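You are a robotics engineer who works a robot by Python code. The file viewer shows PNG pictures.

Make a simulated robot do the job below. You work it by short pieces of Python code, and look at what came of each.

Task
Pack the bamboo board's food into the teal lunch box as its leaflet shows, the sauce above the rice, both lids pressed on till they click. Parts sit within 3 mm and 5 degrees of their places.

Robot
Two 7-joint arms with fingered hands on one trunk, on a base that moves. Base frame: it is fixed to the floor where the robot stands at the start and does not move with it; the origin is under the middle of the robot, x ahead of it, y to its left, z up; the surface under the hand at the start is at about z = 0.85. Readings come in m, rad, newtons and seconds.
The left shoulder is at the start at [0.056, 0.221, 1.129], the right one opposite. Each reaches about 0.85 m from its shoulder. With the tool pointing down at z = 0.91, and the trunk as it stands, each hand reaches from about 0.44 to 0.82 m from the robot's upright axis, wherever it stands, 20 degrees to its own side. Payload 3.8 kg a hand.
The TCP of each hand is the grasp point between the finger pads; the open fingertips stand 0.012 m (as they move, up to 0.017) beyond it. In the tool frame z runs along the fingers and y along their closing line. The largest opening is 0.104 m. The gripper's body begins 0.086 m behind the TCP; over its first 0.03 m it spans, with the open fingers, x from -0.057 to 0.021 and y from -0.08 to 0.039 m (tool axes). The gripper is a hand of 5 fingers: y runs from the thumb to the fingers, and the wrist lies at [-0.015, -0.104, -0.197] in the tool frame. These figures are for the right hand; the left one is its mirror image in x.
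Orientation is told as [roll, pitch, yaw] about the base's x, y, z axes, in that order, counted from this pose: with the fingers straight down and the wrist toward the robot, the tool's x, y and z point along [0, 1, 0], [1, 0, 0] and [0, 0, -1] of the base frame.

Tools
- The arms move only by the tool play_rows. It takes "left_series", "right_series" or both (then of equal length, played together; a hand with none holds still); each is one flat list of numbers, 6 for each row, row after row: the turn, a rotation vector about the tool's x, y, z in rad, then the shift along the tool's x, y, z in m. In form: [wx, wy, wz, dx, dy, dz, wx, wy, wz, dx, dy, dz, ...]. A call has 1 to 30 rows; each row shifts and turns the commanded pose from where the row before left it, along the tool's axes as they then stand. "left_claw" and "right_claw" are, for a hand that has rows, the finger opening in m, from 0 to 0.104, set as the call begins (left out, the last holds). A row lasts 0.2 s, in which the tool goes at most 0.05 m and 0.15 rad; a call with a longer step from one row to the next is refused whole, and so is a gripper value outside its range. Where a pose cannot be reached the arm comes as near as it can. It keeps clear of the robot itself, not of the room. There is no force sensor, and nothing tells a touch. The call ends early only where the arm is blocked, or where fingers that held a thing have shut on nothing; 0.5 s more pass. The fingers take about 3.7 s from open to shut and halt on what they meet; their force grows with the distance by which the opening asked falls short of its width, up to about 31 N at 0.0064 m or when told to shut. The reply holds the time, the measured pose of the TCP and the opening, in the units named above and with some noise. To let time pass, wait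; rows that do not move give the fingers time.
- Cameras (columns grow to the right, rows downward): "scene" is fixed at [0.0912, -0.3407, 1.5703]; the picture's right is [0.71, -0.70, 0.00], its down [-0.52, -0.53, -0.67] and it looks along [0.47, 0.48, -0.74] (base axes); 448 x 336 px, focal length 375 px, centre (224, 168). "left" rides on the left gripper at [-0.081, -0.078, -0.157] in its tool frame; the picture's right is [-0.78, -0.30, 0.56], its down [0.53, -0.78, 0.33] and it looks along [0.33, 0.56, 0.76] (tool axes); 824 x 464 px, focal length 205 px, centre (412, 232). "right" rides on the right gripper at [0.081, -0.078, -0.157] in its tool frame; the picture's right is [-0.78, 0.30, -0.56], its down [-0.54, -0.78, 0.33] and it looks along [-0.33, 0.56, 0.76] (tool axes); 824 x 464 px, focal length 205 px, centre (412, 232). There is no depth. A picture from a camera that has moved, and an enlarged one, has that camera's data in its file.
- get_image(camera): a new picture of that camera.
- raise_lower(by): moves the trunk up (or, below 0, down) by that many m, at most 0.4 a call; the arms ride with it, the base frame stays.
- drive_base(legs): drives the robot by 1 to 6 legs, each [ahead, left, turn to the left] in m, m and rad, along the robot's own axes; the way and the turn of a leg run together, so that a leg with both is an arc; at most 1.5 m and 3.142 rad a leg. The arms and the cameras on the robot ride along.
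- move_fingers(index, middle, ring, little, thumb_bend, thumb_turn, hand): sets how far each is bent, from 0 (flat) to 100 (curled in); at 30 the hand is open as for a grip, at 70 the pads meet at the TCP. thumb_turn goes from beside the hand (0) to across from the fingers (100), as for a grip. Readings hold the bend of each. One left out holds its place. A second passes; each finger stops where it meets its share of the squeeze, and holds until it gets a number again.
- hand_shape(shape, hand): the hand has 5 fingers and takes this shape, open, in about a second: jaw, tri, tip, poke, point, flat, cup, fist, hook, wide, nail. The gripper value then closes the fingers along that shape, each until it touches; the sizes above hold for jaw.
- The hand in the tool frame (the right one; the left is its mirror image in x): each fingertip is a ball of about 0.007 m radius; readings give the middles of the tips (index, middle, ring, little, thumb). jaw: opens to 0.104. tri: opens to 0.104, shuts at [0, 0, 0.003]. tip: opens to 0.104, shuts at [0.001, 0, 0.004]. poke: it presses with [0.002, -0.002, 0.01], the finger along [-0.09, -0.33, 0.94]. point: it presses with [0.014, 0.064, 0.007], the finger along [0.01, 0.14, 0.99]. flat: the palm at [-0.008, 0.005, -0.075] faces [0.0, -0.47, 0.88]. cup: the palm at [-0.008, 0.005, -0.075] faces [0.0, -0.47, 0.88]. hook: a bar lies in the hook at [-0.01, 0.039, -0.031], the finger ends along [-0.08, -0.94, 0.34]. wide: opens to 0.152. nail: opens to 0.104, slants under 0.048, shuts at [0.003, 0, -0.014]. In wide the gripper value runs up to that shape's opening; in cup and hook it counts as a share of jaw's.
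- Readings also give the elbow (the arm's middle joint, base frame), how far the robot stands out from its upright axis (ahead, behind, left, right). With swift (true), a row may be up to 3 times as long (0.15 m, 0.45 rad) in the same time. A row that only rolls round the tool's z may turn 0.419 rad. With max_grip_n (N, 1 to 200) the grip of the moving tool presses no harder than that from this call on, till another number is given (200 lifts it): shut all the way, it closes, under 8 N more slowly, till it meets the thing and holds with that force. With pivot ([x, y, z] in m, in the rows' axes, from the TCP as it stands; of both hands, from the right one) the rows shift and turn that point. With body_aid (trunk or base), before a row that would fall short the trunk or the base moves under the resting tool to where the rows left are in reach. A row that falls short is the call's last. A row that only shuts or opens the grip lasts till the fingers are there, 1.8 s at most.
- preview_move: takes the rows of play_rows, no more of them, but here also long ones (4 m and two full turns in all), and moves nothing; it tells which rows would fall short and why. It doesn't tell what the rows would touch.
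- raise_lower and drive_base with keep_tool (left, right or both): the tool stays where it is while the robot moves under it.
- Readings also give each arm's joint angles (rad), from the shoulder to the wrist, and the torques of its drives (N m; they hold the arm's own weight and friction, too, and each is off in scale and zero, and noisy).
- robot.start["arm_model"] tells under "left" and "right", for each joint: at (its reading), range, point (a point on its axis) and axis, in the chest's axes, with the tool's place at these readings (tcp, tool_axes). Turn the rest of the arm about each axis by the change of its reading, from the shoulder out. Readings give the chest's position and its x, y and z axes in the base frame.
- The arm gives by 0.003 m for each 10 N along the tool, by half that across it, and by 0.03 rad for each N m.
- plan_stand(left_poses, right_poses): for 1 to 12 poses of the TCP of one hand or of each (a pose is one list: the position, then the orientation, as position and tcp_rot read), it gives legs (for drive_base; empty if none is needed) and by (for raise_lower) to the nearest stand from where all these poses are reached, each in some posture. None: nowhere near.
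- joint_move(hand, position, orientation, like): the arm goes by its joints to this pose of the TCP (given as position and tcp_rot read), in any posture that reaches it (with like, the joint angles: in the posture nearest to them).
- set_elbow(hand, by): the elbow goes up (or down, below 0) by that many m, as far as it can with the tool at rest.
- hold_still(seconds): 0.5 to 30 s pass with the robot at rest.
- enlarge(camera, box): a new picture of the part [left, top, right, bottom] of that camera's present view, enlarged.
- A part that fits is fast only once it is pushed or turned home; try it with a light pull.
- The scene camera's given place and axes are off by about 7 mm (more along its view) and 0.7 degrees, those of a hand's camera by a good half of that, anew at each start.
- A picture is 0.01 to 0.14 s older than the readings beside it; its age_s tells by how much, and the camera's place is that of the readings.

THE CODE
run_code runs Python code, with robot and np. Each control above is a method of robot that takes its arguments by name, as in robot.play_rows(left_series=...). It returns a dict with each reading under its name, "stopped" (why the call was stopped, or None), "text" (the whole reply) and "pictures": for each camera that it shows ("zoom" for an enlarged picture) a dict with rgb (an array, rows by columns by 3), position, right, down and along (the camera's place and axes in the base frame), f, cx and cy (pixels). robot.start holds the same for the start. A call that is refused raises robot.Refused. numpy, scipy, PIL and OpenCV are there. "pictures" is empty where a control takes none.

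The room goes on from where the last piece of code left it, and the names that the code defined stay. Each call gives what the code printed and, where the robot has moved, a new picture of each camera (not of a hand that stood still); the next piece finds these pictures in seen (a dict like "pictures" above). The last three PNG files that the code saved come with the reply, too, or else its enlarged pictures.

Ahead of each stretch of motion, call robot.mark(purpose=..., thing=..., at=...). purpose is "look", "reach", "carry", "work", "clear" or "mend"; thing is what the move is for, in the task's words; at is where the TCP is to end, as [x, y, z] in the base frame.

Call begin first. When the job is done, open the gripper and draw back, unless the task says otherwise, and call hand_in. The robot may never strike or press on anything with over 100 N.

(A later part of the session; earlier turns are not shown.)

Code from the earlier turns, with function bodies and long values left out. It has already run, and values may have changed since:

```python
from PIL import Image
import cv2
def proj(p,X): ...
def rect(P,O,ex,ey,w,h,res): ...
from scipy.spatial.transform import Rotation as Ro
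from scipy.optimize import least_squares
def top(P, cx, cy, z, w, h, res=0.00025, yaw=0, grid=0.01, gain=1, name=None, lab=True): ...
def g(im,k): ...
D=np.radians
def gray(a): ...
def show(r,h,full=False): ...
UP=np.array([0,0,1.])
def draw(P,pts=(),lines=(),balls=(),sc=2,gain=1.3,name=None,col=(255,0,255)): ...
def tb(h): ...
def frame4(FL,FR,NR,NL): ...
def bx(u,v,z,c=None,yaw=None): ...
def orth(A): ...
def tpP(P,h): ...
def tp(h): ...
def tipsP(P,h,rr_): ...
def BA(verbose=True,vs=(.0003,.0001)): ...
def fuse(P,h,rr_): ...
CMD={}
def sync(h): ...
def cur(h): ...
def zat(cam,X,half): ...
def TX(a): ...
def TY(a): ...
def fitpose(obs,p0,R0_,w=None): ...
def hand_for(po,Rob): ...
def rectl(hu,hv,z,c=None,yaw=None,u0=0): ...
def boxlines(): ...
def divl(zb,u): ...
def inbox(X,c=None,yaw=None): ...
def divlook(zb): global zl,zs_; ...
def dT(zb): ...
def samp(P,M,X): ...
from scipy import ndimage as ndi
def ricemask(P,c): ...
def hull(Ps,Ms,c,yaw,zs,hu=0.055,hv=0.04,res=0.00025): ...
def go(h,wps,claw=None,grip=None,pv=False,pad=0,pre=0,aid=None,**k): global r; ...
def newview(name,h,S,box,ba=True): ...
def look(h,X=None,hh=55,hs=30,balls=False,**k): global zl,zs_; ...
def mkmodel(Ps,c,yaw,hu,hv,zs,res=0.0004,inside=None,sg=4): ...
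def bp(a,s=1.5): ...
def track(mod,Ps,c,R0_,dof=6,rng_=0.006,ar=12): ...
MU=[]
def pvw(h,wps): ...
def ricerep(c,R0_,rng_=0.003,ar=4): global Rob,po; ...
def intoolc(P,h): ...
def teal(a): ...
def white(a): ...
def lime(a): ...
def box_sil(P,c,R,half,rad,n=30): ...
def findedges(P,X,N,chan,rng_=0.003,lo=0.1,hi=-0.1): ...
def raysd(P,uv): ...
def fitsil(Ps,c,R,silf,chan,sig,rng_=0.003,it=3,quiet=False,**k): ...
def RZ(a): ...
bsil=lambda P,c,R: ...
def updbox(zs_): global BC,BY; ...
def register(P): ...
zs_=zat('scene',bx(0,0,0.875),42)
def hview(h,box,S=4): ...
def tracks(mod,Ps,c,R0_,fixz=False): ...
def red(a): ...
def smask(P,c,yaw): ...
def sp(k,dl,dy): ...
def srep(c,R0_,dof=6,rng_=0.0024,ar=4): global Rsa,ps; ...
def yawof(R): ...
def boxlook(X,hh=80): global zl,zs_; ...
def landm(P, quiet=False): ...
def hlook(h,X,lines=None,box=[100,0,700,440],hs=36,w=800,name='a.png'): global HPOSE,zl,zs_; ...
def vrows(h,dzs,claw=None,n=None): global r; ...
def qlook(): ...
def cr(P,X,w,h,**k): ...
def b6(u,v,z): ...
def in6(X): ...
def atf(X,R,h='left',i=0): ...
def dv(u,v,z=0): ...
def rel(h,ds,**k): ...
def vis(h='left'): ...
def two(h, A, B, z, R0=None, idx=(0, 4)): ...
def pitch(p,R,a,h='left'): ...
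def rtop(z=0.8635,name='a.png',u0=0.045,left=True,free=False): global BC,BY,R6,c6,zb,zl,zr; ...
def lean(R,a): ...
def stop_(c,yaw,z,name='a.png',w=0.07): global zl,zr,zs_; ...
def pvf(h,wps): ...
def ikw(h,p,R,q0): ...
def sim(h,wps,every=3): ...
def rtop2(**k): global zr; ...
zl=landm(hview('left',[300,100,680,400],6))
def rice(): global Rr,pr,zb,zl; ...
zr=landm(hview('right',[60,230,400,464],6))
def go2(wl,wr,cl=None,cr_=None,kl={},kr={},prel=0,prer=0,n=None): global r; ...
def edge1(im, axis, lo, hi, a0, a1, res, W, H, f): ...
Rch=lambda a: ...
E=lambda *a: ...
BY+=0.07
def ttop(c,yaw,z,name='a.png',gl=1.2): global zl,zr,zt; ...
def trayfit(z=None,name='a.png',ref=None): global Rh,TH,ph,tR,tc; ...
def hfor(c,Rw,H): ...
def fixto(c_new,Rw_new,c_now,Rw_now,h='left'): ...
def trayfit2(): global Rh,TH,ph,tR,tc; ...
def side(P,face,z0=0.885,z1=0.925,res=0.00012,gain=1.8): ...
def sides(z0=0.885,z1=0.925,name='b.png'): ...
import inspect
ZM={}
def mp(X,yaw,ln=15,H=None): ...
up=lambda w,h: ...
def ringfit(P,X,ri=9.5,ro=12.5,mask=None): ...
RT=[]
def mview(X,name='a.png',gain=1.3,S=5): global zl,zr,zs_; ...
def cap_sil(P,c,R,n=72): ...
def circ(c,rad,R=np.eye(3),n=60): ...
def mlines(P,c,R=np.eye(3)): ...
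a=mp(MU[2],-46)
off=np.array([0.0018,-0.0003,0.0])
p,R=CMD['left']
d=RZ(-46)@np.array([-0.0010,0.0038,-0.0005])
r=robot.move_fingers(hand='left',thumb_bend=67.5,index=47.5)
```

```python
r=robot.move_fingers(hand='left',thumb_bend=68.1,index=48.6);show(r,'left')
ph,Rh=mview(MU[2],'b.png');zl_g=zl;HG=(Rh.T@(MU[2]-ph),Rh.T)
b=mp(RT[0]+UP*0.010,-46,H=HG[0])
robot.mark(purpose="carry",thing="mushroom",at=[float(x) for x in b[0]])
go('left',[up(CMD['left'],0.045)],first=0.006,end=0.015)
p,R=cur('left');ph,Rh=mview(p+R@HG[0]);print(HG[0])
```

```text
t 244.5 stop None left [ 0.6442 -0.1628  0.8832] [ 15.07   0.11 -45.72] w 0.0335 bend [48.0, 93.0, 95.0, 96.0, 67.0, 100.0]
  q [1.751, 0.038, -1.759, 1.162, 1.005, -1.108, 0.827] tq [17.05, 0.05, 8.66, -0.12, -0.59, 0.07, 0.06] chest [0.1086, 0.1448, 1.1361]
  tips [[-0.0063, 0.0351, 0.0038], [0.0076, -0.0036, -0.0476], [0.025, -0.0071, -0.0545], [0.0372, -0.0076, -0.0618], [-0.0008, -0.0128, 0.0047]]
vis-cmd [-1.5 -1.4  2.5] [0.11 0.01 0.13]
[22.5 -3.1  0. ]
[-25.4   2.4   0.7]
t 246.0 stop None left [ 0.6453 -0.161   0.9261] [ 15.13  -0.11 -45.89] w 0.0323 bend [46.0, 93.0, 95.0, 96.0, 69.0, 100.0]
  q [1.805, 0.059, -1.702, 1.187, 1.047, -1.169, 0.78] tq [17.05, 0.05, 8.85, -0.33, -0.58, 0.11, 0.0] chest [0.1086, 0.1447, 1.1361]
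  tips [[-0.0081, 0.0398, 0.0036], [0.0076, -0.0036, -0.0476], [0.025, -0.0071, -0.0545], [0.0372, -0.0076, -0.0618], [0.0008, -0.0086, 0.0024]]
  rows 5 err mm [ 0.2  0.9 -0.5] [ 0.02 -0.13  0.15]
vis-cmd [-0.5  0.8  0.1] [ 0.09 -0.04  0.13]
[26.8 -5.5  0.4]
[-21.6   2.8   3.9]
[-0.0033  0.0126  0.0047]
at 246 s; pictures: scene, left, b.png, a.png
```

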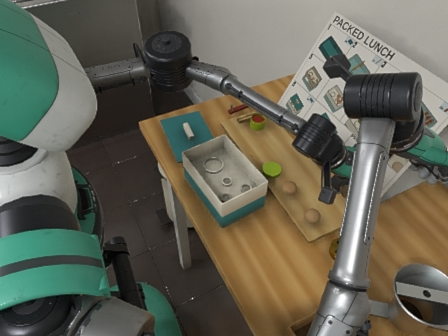

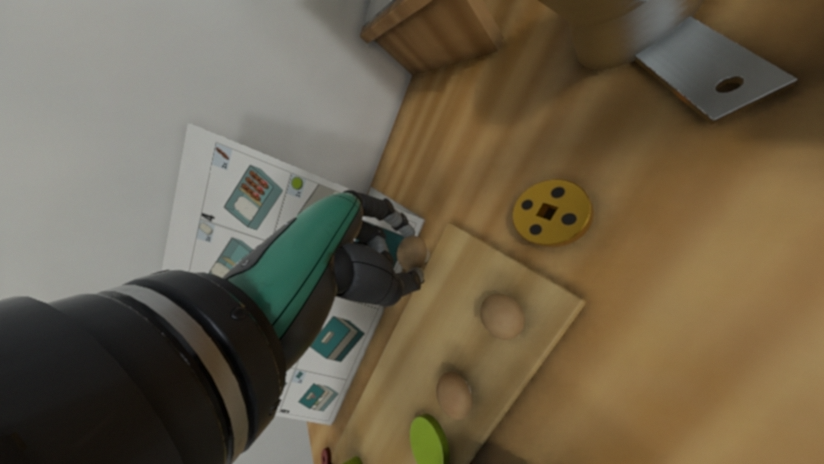

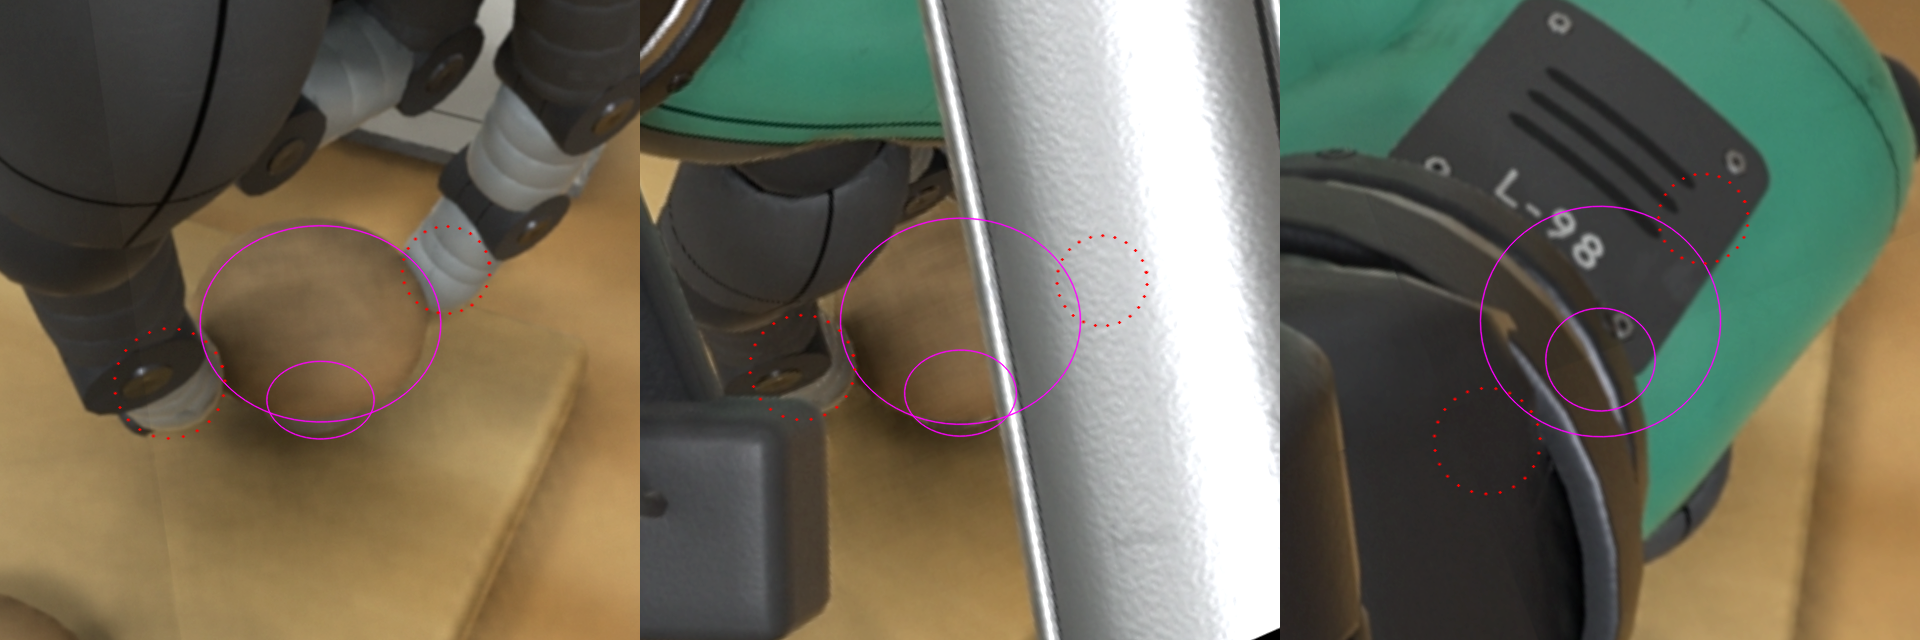

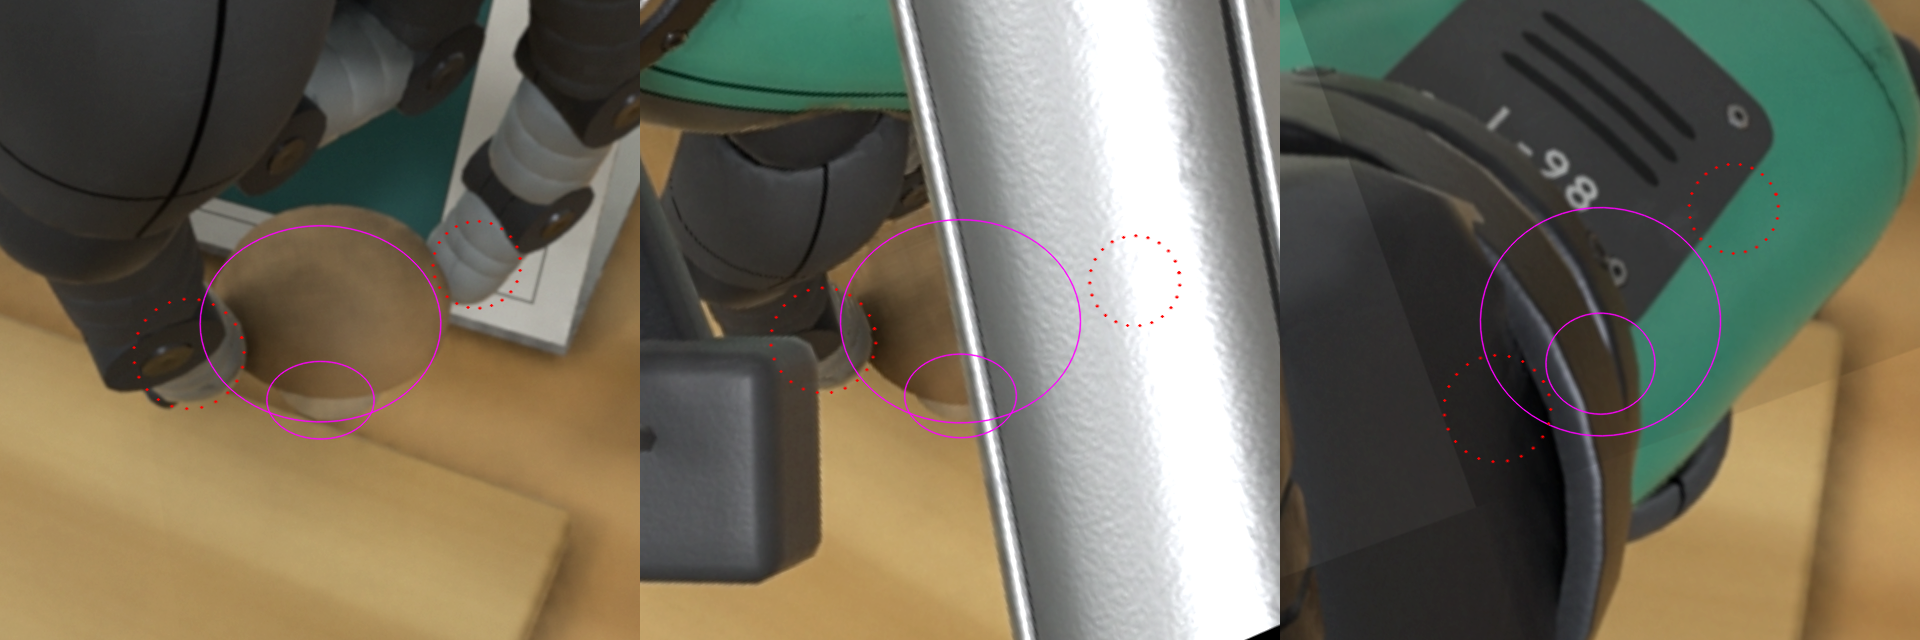

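```python
def vcam(P,X,half=0.03,res=0.0001):
    d=X-P['position'];L=np.linalg.norm(d);d/=L;ex=np.cross(d,UP);ex/=np.linalg.norm(ex);ey=np.cross(d,ex);n=int(round(half/res))
    return dict(rgb=rect(P,X-ex*half-ey*half,ex,ey,2*half+1e-7,2*half+1e-7,res),position=P['position'],right=ex,down=ey,along=d,f=L/res,cx=n+.5,cy=n+.5)
def avgz(cam,X,half,n=3):
    Ps=[zat(cam,X,half)];P=robot.get_image(camera=cam)['pictures'][cam]
    return Ps[0]
def lzoom(X,half=40):
    P=zat('left',X,half)
    for k in ('position','right','down','along'): P[k]=zl[k]
    return P
def stem_sil(P,c,R,n=21):
    d=R.T@(P['position']-c);a0=np.arctan2(d[1],d[0]);t=a0+np.linspace(-1.0,1.0,n)
    N=np.c_[np.cos(t),np.sin(t),0*t];return N*0.0085-[0,0,0.017],N
def gedges(P,X,N,rng_):
    uv=proj(P,X);v=X-P['position'];v/=np.linalg.norm(v,axis=1)[:,None];N=N-v*(N*v).sum(1)[:,None];N/=np.linalg.norm(N,axis=1)[:,None]
    d=proj(P,X+N*0.001)-uv;ts=np.linspace(-1,1,61)*rng_*1000
    S=(uv[:,None]+ts[None,:,None]*d[:,None]-0.5).astype(np.float32)
    im=cv2.GaussianBlur(np.log(P['rgb'].astype(np.float32)+8),(0,0),1.2)
    c=cv2.remap(im,S[...,0],S[...,1],cv2.INTER_LINEAR);m=c.mean(2,keepdims=True);c=np.concatenate([m*0.7,(c-m)*2],2)
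    gd=np.linalg.norm(ndi.gaussian_filter1d(c,2,axis=1,order=1),axis=2);k=gd[:,3:-3].argmax(1)+3
    return uv+ts[k][:,None]*d,gd.max(1)/(ts[1]-ts[0]),N
def mfit(Ps,c,R,sig=(.002,)*3+(.15,)*3,stem=(1,0,0),okf=None,rngs=(.004,.002,.0015),name='a.png',gain=1.5):
    c0,R00=np.array(c,float),R;x=np.zeros(6)
    for rg in rngs:
        c=c0+x[:3];R=Ro.from_rotvec(x[3:]).as_matrix()@R00;E=[]
        for j,P in enumerate(Ps):
            X,N=cap_sil(P,c,R)
            if stem[j]:
                X2,N2=stem_sil(P,c,R);T2=np.cross([0,0,1],N2);vv=X2+R.T@(c-P['position']);N3=np.cross(T2,vv);N3*=np.sign((N3*N2).sum(1))[:,None];X=np.vstack([X,X2]);N=np.vstack([N,N3])
            uv,s,Nw=gedges(P,c+X@R.T,N@R.T,rg);ok=s>0.05
            if okf: ok&=okf(j,uv)
            E.append((P['position'],X[ok],Nw[ok],raysd(P,uv[ok]),uv[ok]))
        def f(x):
            R=Ro.from_rotvec(x[3:]).as_matrix()@R00;res=[]
            for o,X,N,d,_ in E:
                W_=c0+x[:3]+X@R.T-o;res.append(((W_-d*(W_*d).sum(1)[:,None])*N).sum(1)/0.0004)
            return np.concatenate(res+[x/np.array(sig)])
        s=least_squares(f,x,x_scale=0.001,loss='cauchy',f_scale=0.6 if rg<.003 else 2);x=s.x
    c=c0+x[:3];R=Ro.from_rotvec(x[3:]).as_matrix()@R00;I=[]
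    for P,e in zip(Ps,E):
        im=draw(P,lines=mlines(P,c,R),sc=1,gain=gain)
        for u,v in e[4]: cv2.circle(im,(int(u),int(v)),1,(0,255,255),-1)
        I.append(np.vstack([g(P['rgb'],gain),im]))
    Image.fromarray(np.hstack(I)).save(name)
    print('dx',(x[:3]*1000).round(1),'axis',R[:,2].round(3),'tilt',np.degrees(np.arccos(R[2,2])).round(1),'med',(np.median(np.abs(s.fun[:-6]))*0.4).round(2))
    return c,R
T=ph+np.array(r['left_fingertips'])@Rh.T;c0=(T[0]*0.51+T[4]*0.49)
Ps=[vcam(lzoom(c0),c0),vcam(zat('scene',c0,28),c0)]
c,Rm=mfit(Ps,c0,np.eye(3),stem=(1,1),okf=lambda j,uv:(uv[:,0]<255+0.15*uv[:,1]-25) if j==1 else np.ones(len(uv),bool),gain=1.8)
print(Rh.T@(c-ph))
```

```text
dx [-4.3  1.2  5.2] axis [-0.027 -0.006  1.   ] tilt 1.6 med 0.21
[-0.0046  0.0122 -0.0026]
at 246 s; pictures: a.png
```

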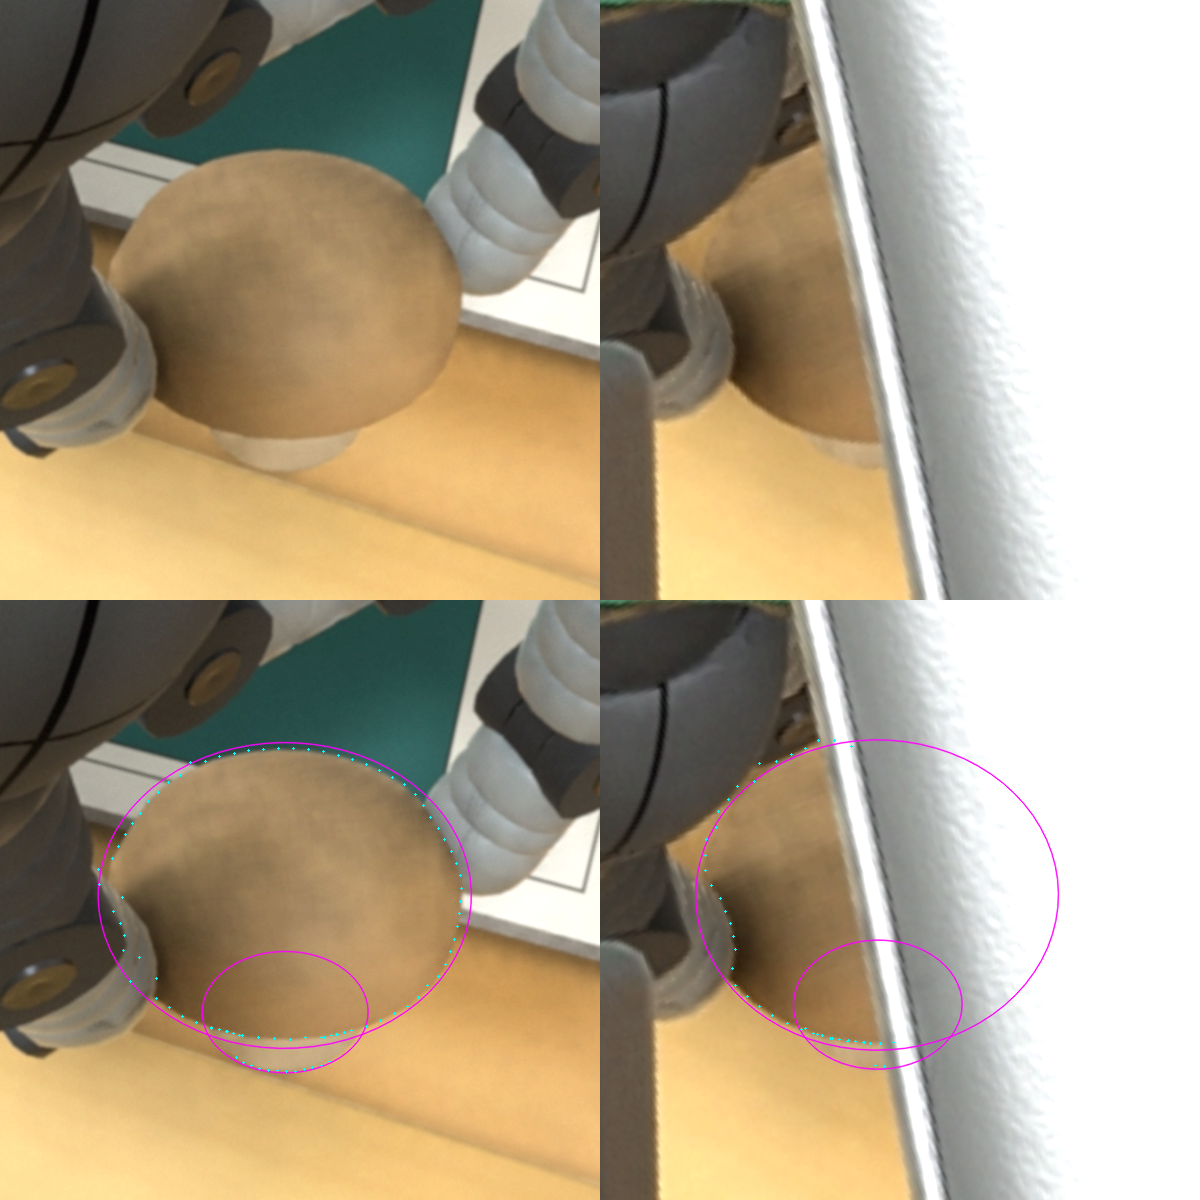

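```python
def raysn(P,uv):
    d=P['along']+np.outer((uv[:,0]-P['cx'])/P['f'],P['right'])+np.outer((uv[:,1]-P['cy'])/P['f'],P['down']);return d/np.linalg.norm(d,axis=1)[:,None]
exec(inspect.getsource(cap_sil).replace('.018,.018,.011','.0176,.0176,.011'))
SRC_mfit=inspect.getsource(mfit).replace('raysd','raysn');exec(SRC_mfit)
c,Rm=mfit(Ps[:1],c0,np.eye(3),stem=(1,1),gain=1.8,rngs=(.003,.0015,.001))
print(Rh.T@(c-ph),Rh.T@(c0-ph))
```

```text
dx [-4.1  1.   5. ] axis [-0.02  -0.029  0.999] tilt 2.0 med 0.12
[-0.0046  0.0125 -0.0024] [-0.0037  0.0161  0.003 ]
at 246 s; pictures: a.png
```

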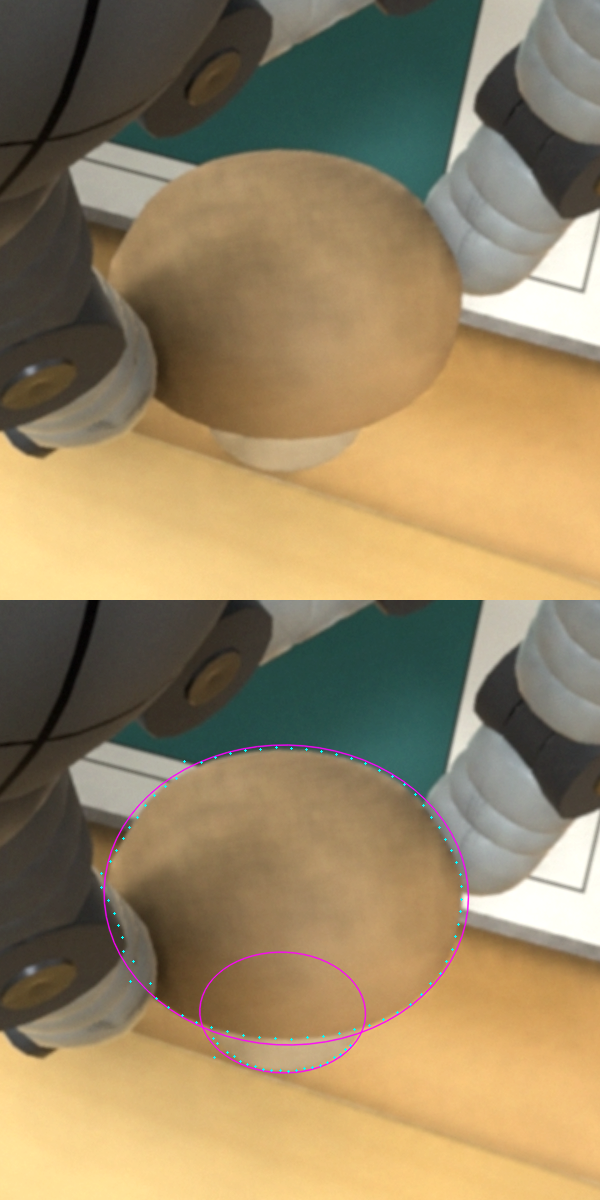

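```python
MA=np.array([.0176,.0176,.011]);SR=0.0083
def mfit(Ps,c,R,sig=(.002,)*3+(.15,)*2,stem=(1,0,0),okf=None,rngs=(.003,.0015,.001),name='a.png',gain=1.5,extra=None):
    c0,R00=np.array(c,float),R;x=np.zeros(5);Rx=lambda x:Ro.from_rotvec(np.r_[x[3:],0]).as_matrix()@R00
    for rg in rngs:
        c=c0+x[:3];R=Rx(x);E=[]
        for j,P in enumerate(Ps):
            X,N=cap_sil(P,c,R);k=np.zeros(len(X),bool)
            if stem[j]:
                X2,N2=stem_sil(P,c,R);X2,N2=X2[3:-3],N2[3:-3];N3=np.cross(np.cross([0,0,1],N2),X2+R.T@(c-P['position']));N3*=np.sign((N3*N2).sum(1))[:,None];X=np.vstack([X,X2]);N=np.vstack([N,N3]);k=np.r_[k,np.ones(len(X2),bool)]
            uv,s,Nw=gedges(P,c+X@R.T,N@R.T,rg);ok=s>0.05
            if rg>0.002: ok&=~k
            if okf: ok&=okf(j,uv)
            E.append((P['position'],k[ok],raysn(P,uv[ok]),uv[ok]))
        def f(x):
            R=Rx(x);res=[]
            for o,k,d,_ in E:
                o=R.T@(o-c0-x[:3]);d=d@R;on=o/MA;dn=d/MA;dn/=np.linalg.norm(dn,axis=1)[:,None]
                a=(np.linalg.norm(on-dn*(dn@on)[:,None],axis=1)-1)*0.016
                b=(np.linalg.norm((o+d*((-0.017-o[2])/d[:,2])[:,None])[:,:2],axis=1)-SR)*0.75
                res.append(np.where(k,b,a)/0.0004)
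            return np.concatenate(res+[x/np.array(sig)])
        s=least_squares(f,x,x_scale=np.array([.001]*3+[.05]*2),loss='cauchy',f_scale=0.6 if rg<.002 else 2);x=s.x
    c=c0+x[:3];R=Rx(x);I=[]
    for P,e in zip(Ps,E):
        im=draw(P,lines=mlines(P,c,R)+(extra or []),sc=1,gain=gain)
        for u,v in e[3]: cv2.circle(im,(int(u),int(v)),1,(0,255,255),-1)
        I.append(np.vstack([g(P['rgb'],gain),im]))
    Image.fromarray(np.hstack(I)).save(name)
    print('dx',(x[:3]*1000).round(1),'axis',R[:,2].round(3),'tilt',np.degrees(np.arccos(R[2,2])).round(1),'med',(np.median(np.abs(s.fun[:-5]))*0.4).round(2))
    return c,R
c,Rm=mfit(Ps[:1],c0,np.eye(3),stem=(1,1),gain=1.8,sig=(.001,)*3+(.15,)*2)
print(Rh.T@(c-ph),Rh.T@(c0-ph))
```

```text
dx [-1.9  1.3  3. ] axis [ 0.004 -0.012  1.   ] tilt 0.8 med 0.14
[-0.0034  0.0138  0.    ] [-0.0037  0.0161  0.003 ]
at 246 s; pictures: a.png
```

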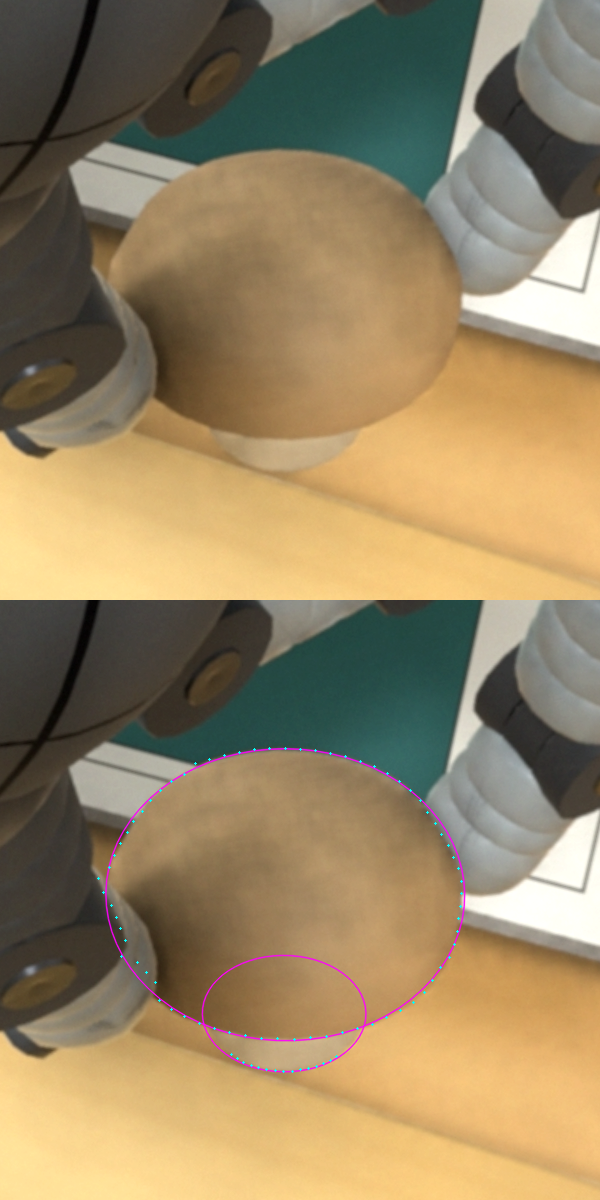

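```python
o=Ps[0]['position'];d=(c-o)/np.linalg.norm(c-o);c=o+d*((c0-o)@d);HM1=Rh.T@(c-ph);print(HM1)
b=mp(RT[0]+UP*0.010,-34,H=HM1)
p,R=CMD['left']
mid=mp(bx(0.125,0.07,0.983),-38,H=HM1)
go('left',[mid,up(b,0.066),up(b,0.018)],blend=0.025,first=0.012,end=0.006,step=0.035)
p,R=cur('left');ph,Rh=mview(p+R@HM1);print(inbox(ph+Rh@HM1).round(1),inbox(RT[0]).round(1))
```

```text
[-0.0021  0.0154  0.0026]
t 249.0 stop None left [0.5055 0.0153 0.9404] [ 14.78   0.17 -34.09] w 0.03 bend [48.0, 93.0, 95.0, 96.0, 67.0, 100.0]
  q [1.934, 0.527, -1.723, 2.196, 1.012, -1.587, 1.4] tq [12.31, 0.77, 8.72, 0.44, -0.85, -0.31, 0.06] chest [0.1087, 0.1448, 1.1358]
  tips [[-0.0055, 0.0347, 0.0043], [0.0076, -0.0036, -0.0476], [0.025, -0.0071, -0.0545], [0.0372, -0.0076, -0.0618], [0.0004, -0.0092, 0.0024]]
  rows 13 err mm [2.2 1.1 2. ] [-0.08  0.2  -0.07]
vis-cmd [1.8 0.9 1.9] [-0.06  0.19 -0.12]
[19.1 -3.3 -2.6]
[-24.8   1.9   0.8]
[ 55.2  27.9 937.1] [ 56.4  26.4 907.2]
at 249 s; pictures: scene, left, a.png
```

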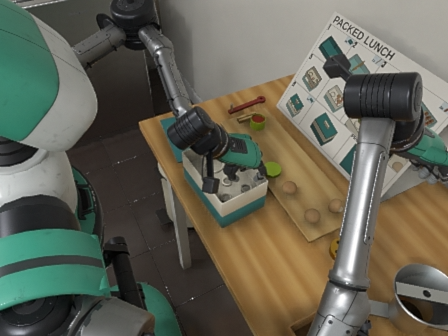

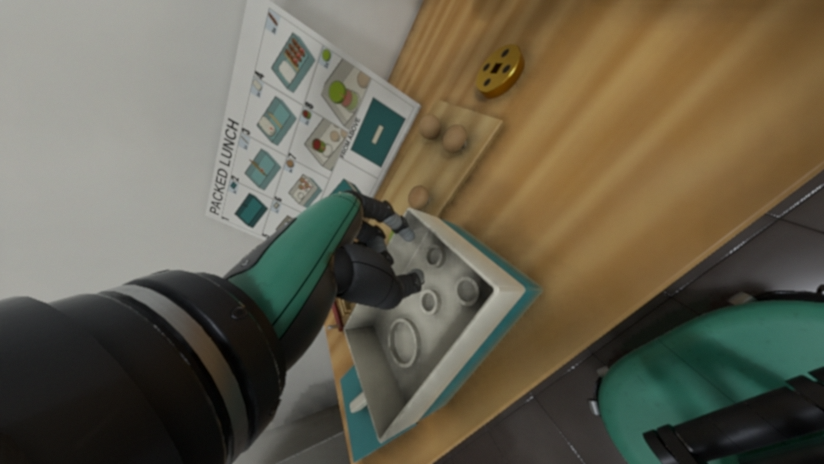

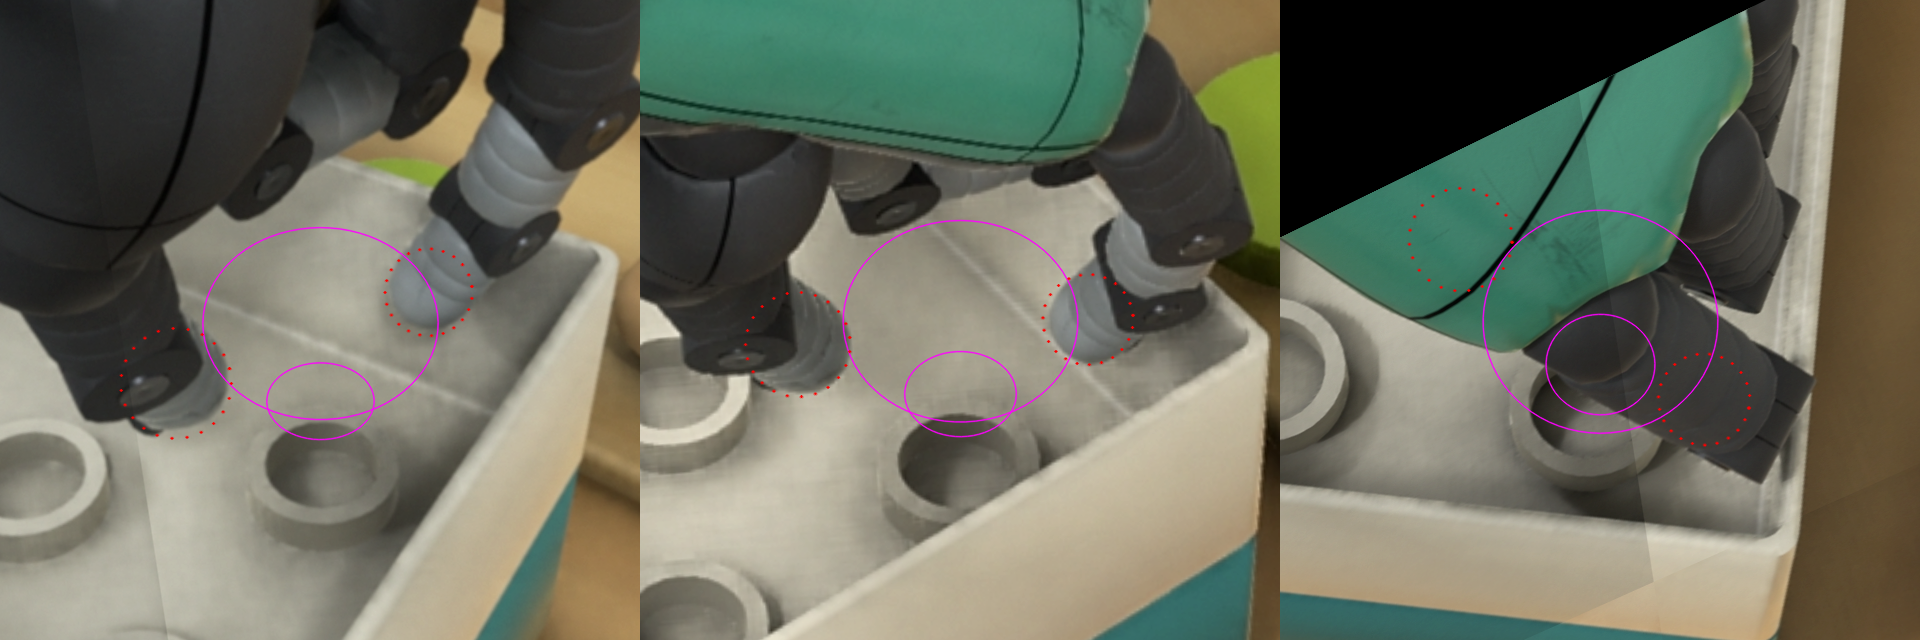

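```python
ims=[]
for i in range(3):
    X=MU[i];row=[]
    for cam,half in (('scene',26),('left',30),('right',34)):
        P=zat(cam,X,half)
        if cam!='scene':
            for k in ('position','right','down','along'): P[k]={'left':zl,'right':zr}[cam][k]
        P=vcam(P,X,0.035,0.00013);ZM[(i,cam)]=P
        row.append(draw(P,lines=mlines(P,X),sc=1,gain=1.4))
    ims.append(np.hstack(row))
Image.fromarray(np.vstack(ims)).save('a.png')
X=bx(0.075,0.045,0.945)
Image.fromarray(np.hstack([top(P,X[0],X[1],0.9415,0.08,0.08,res=0.00013,yaw=D(BY),gain=1.6) for P in (zl,zs_,zr)])).save('b.png')
print(seen['left'].keys())
```

```text
dict_keys(['position', 'right', 'down', 'along', 'f', 'cx', 'cy', 'age_s', 'rgb'])
at 249 s; pictures: a.png, b.png
```

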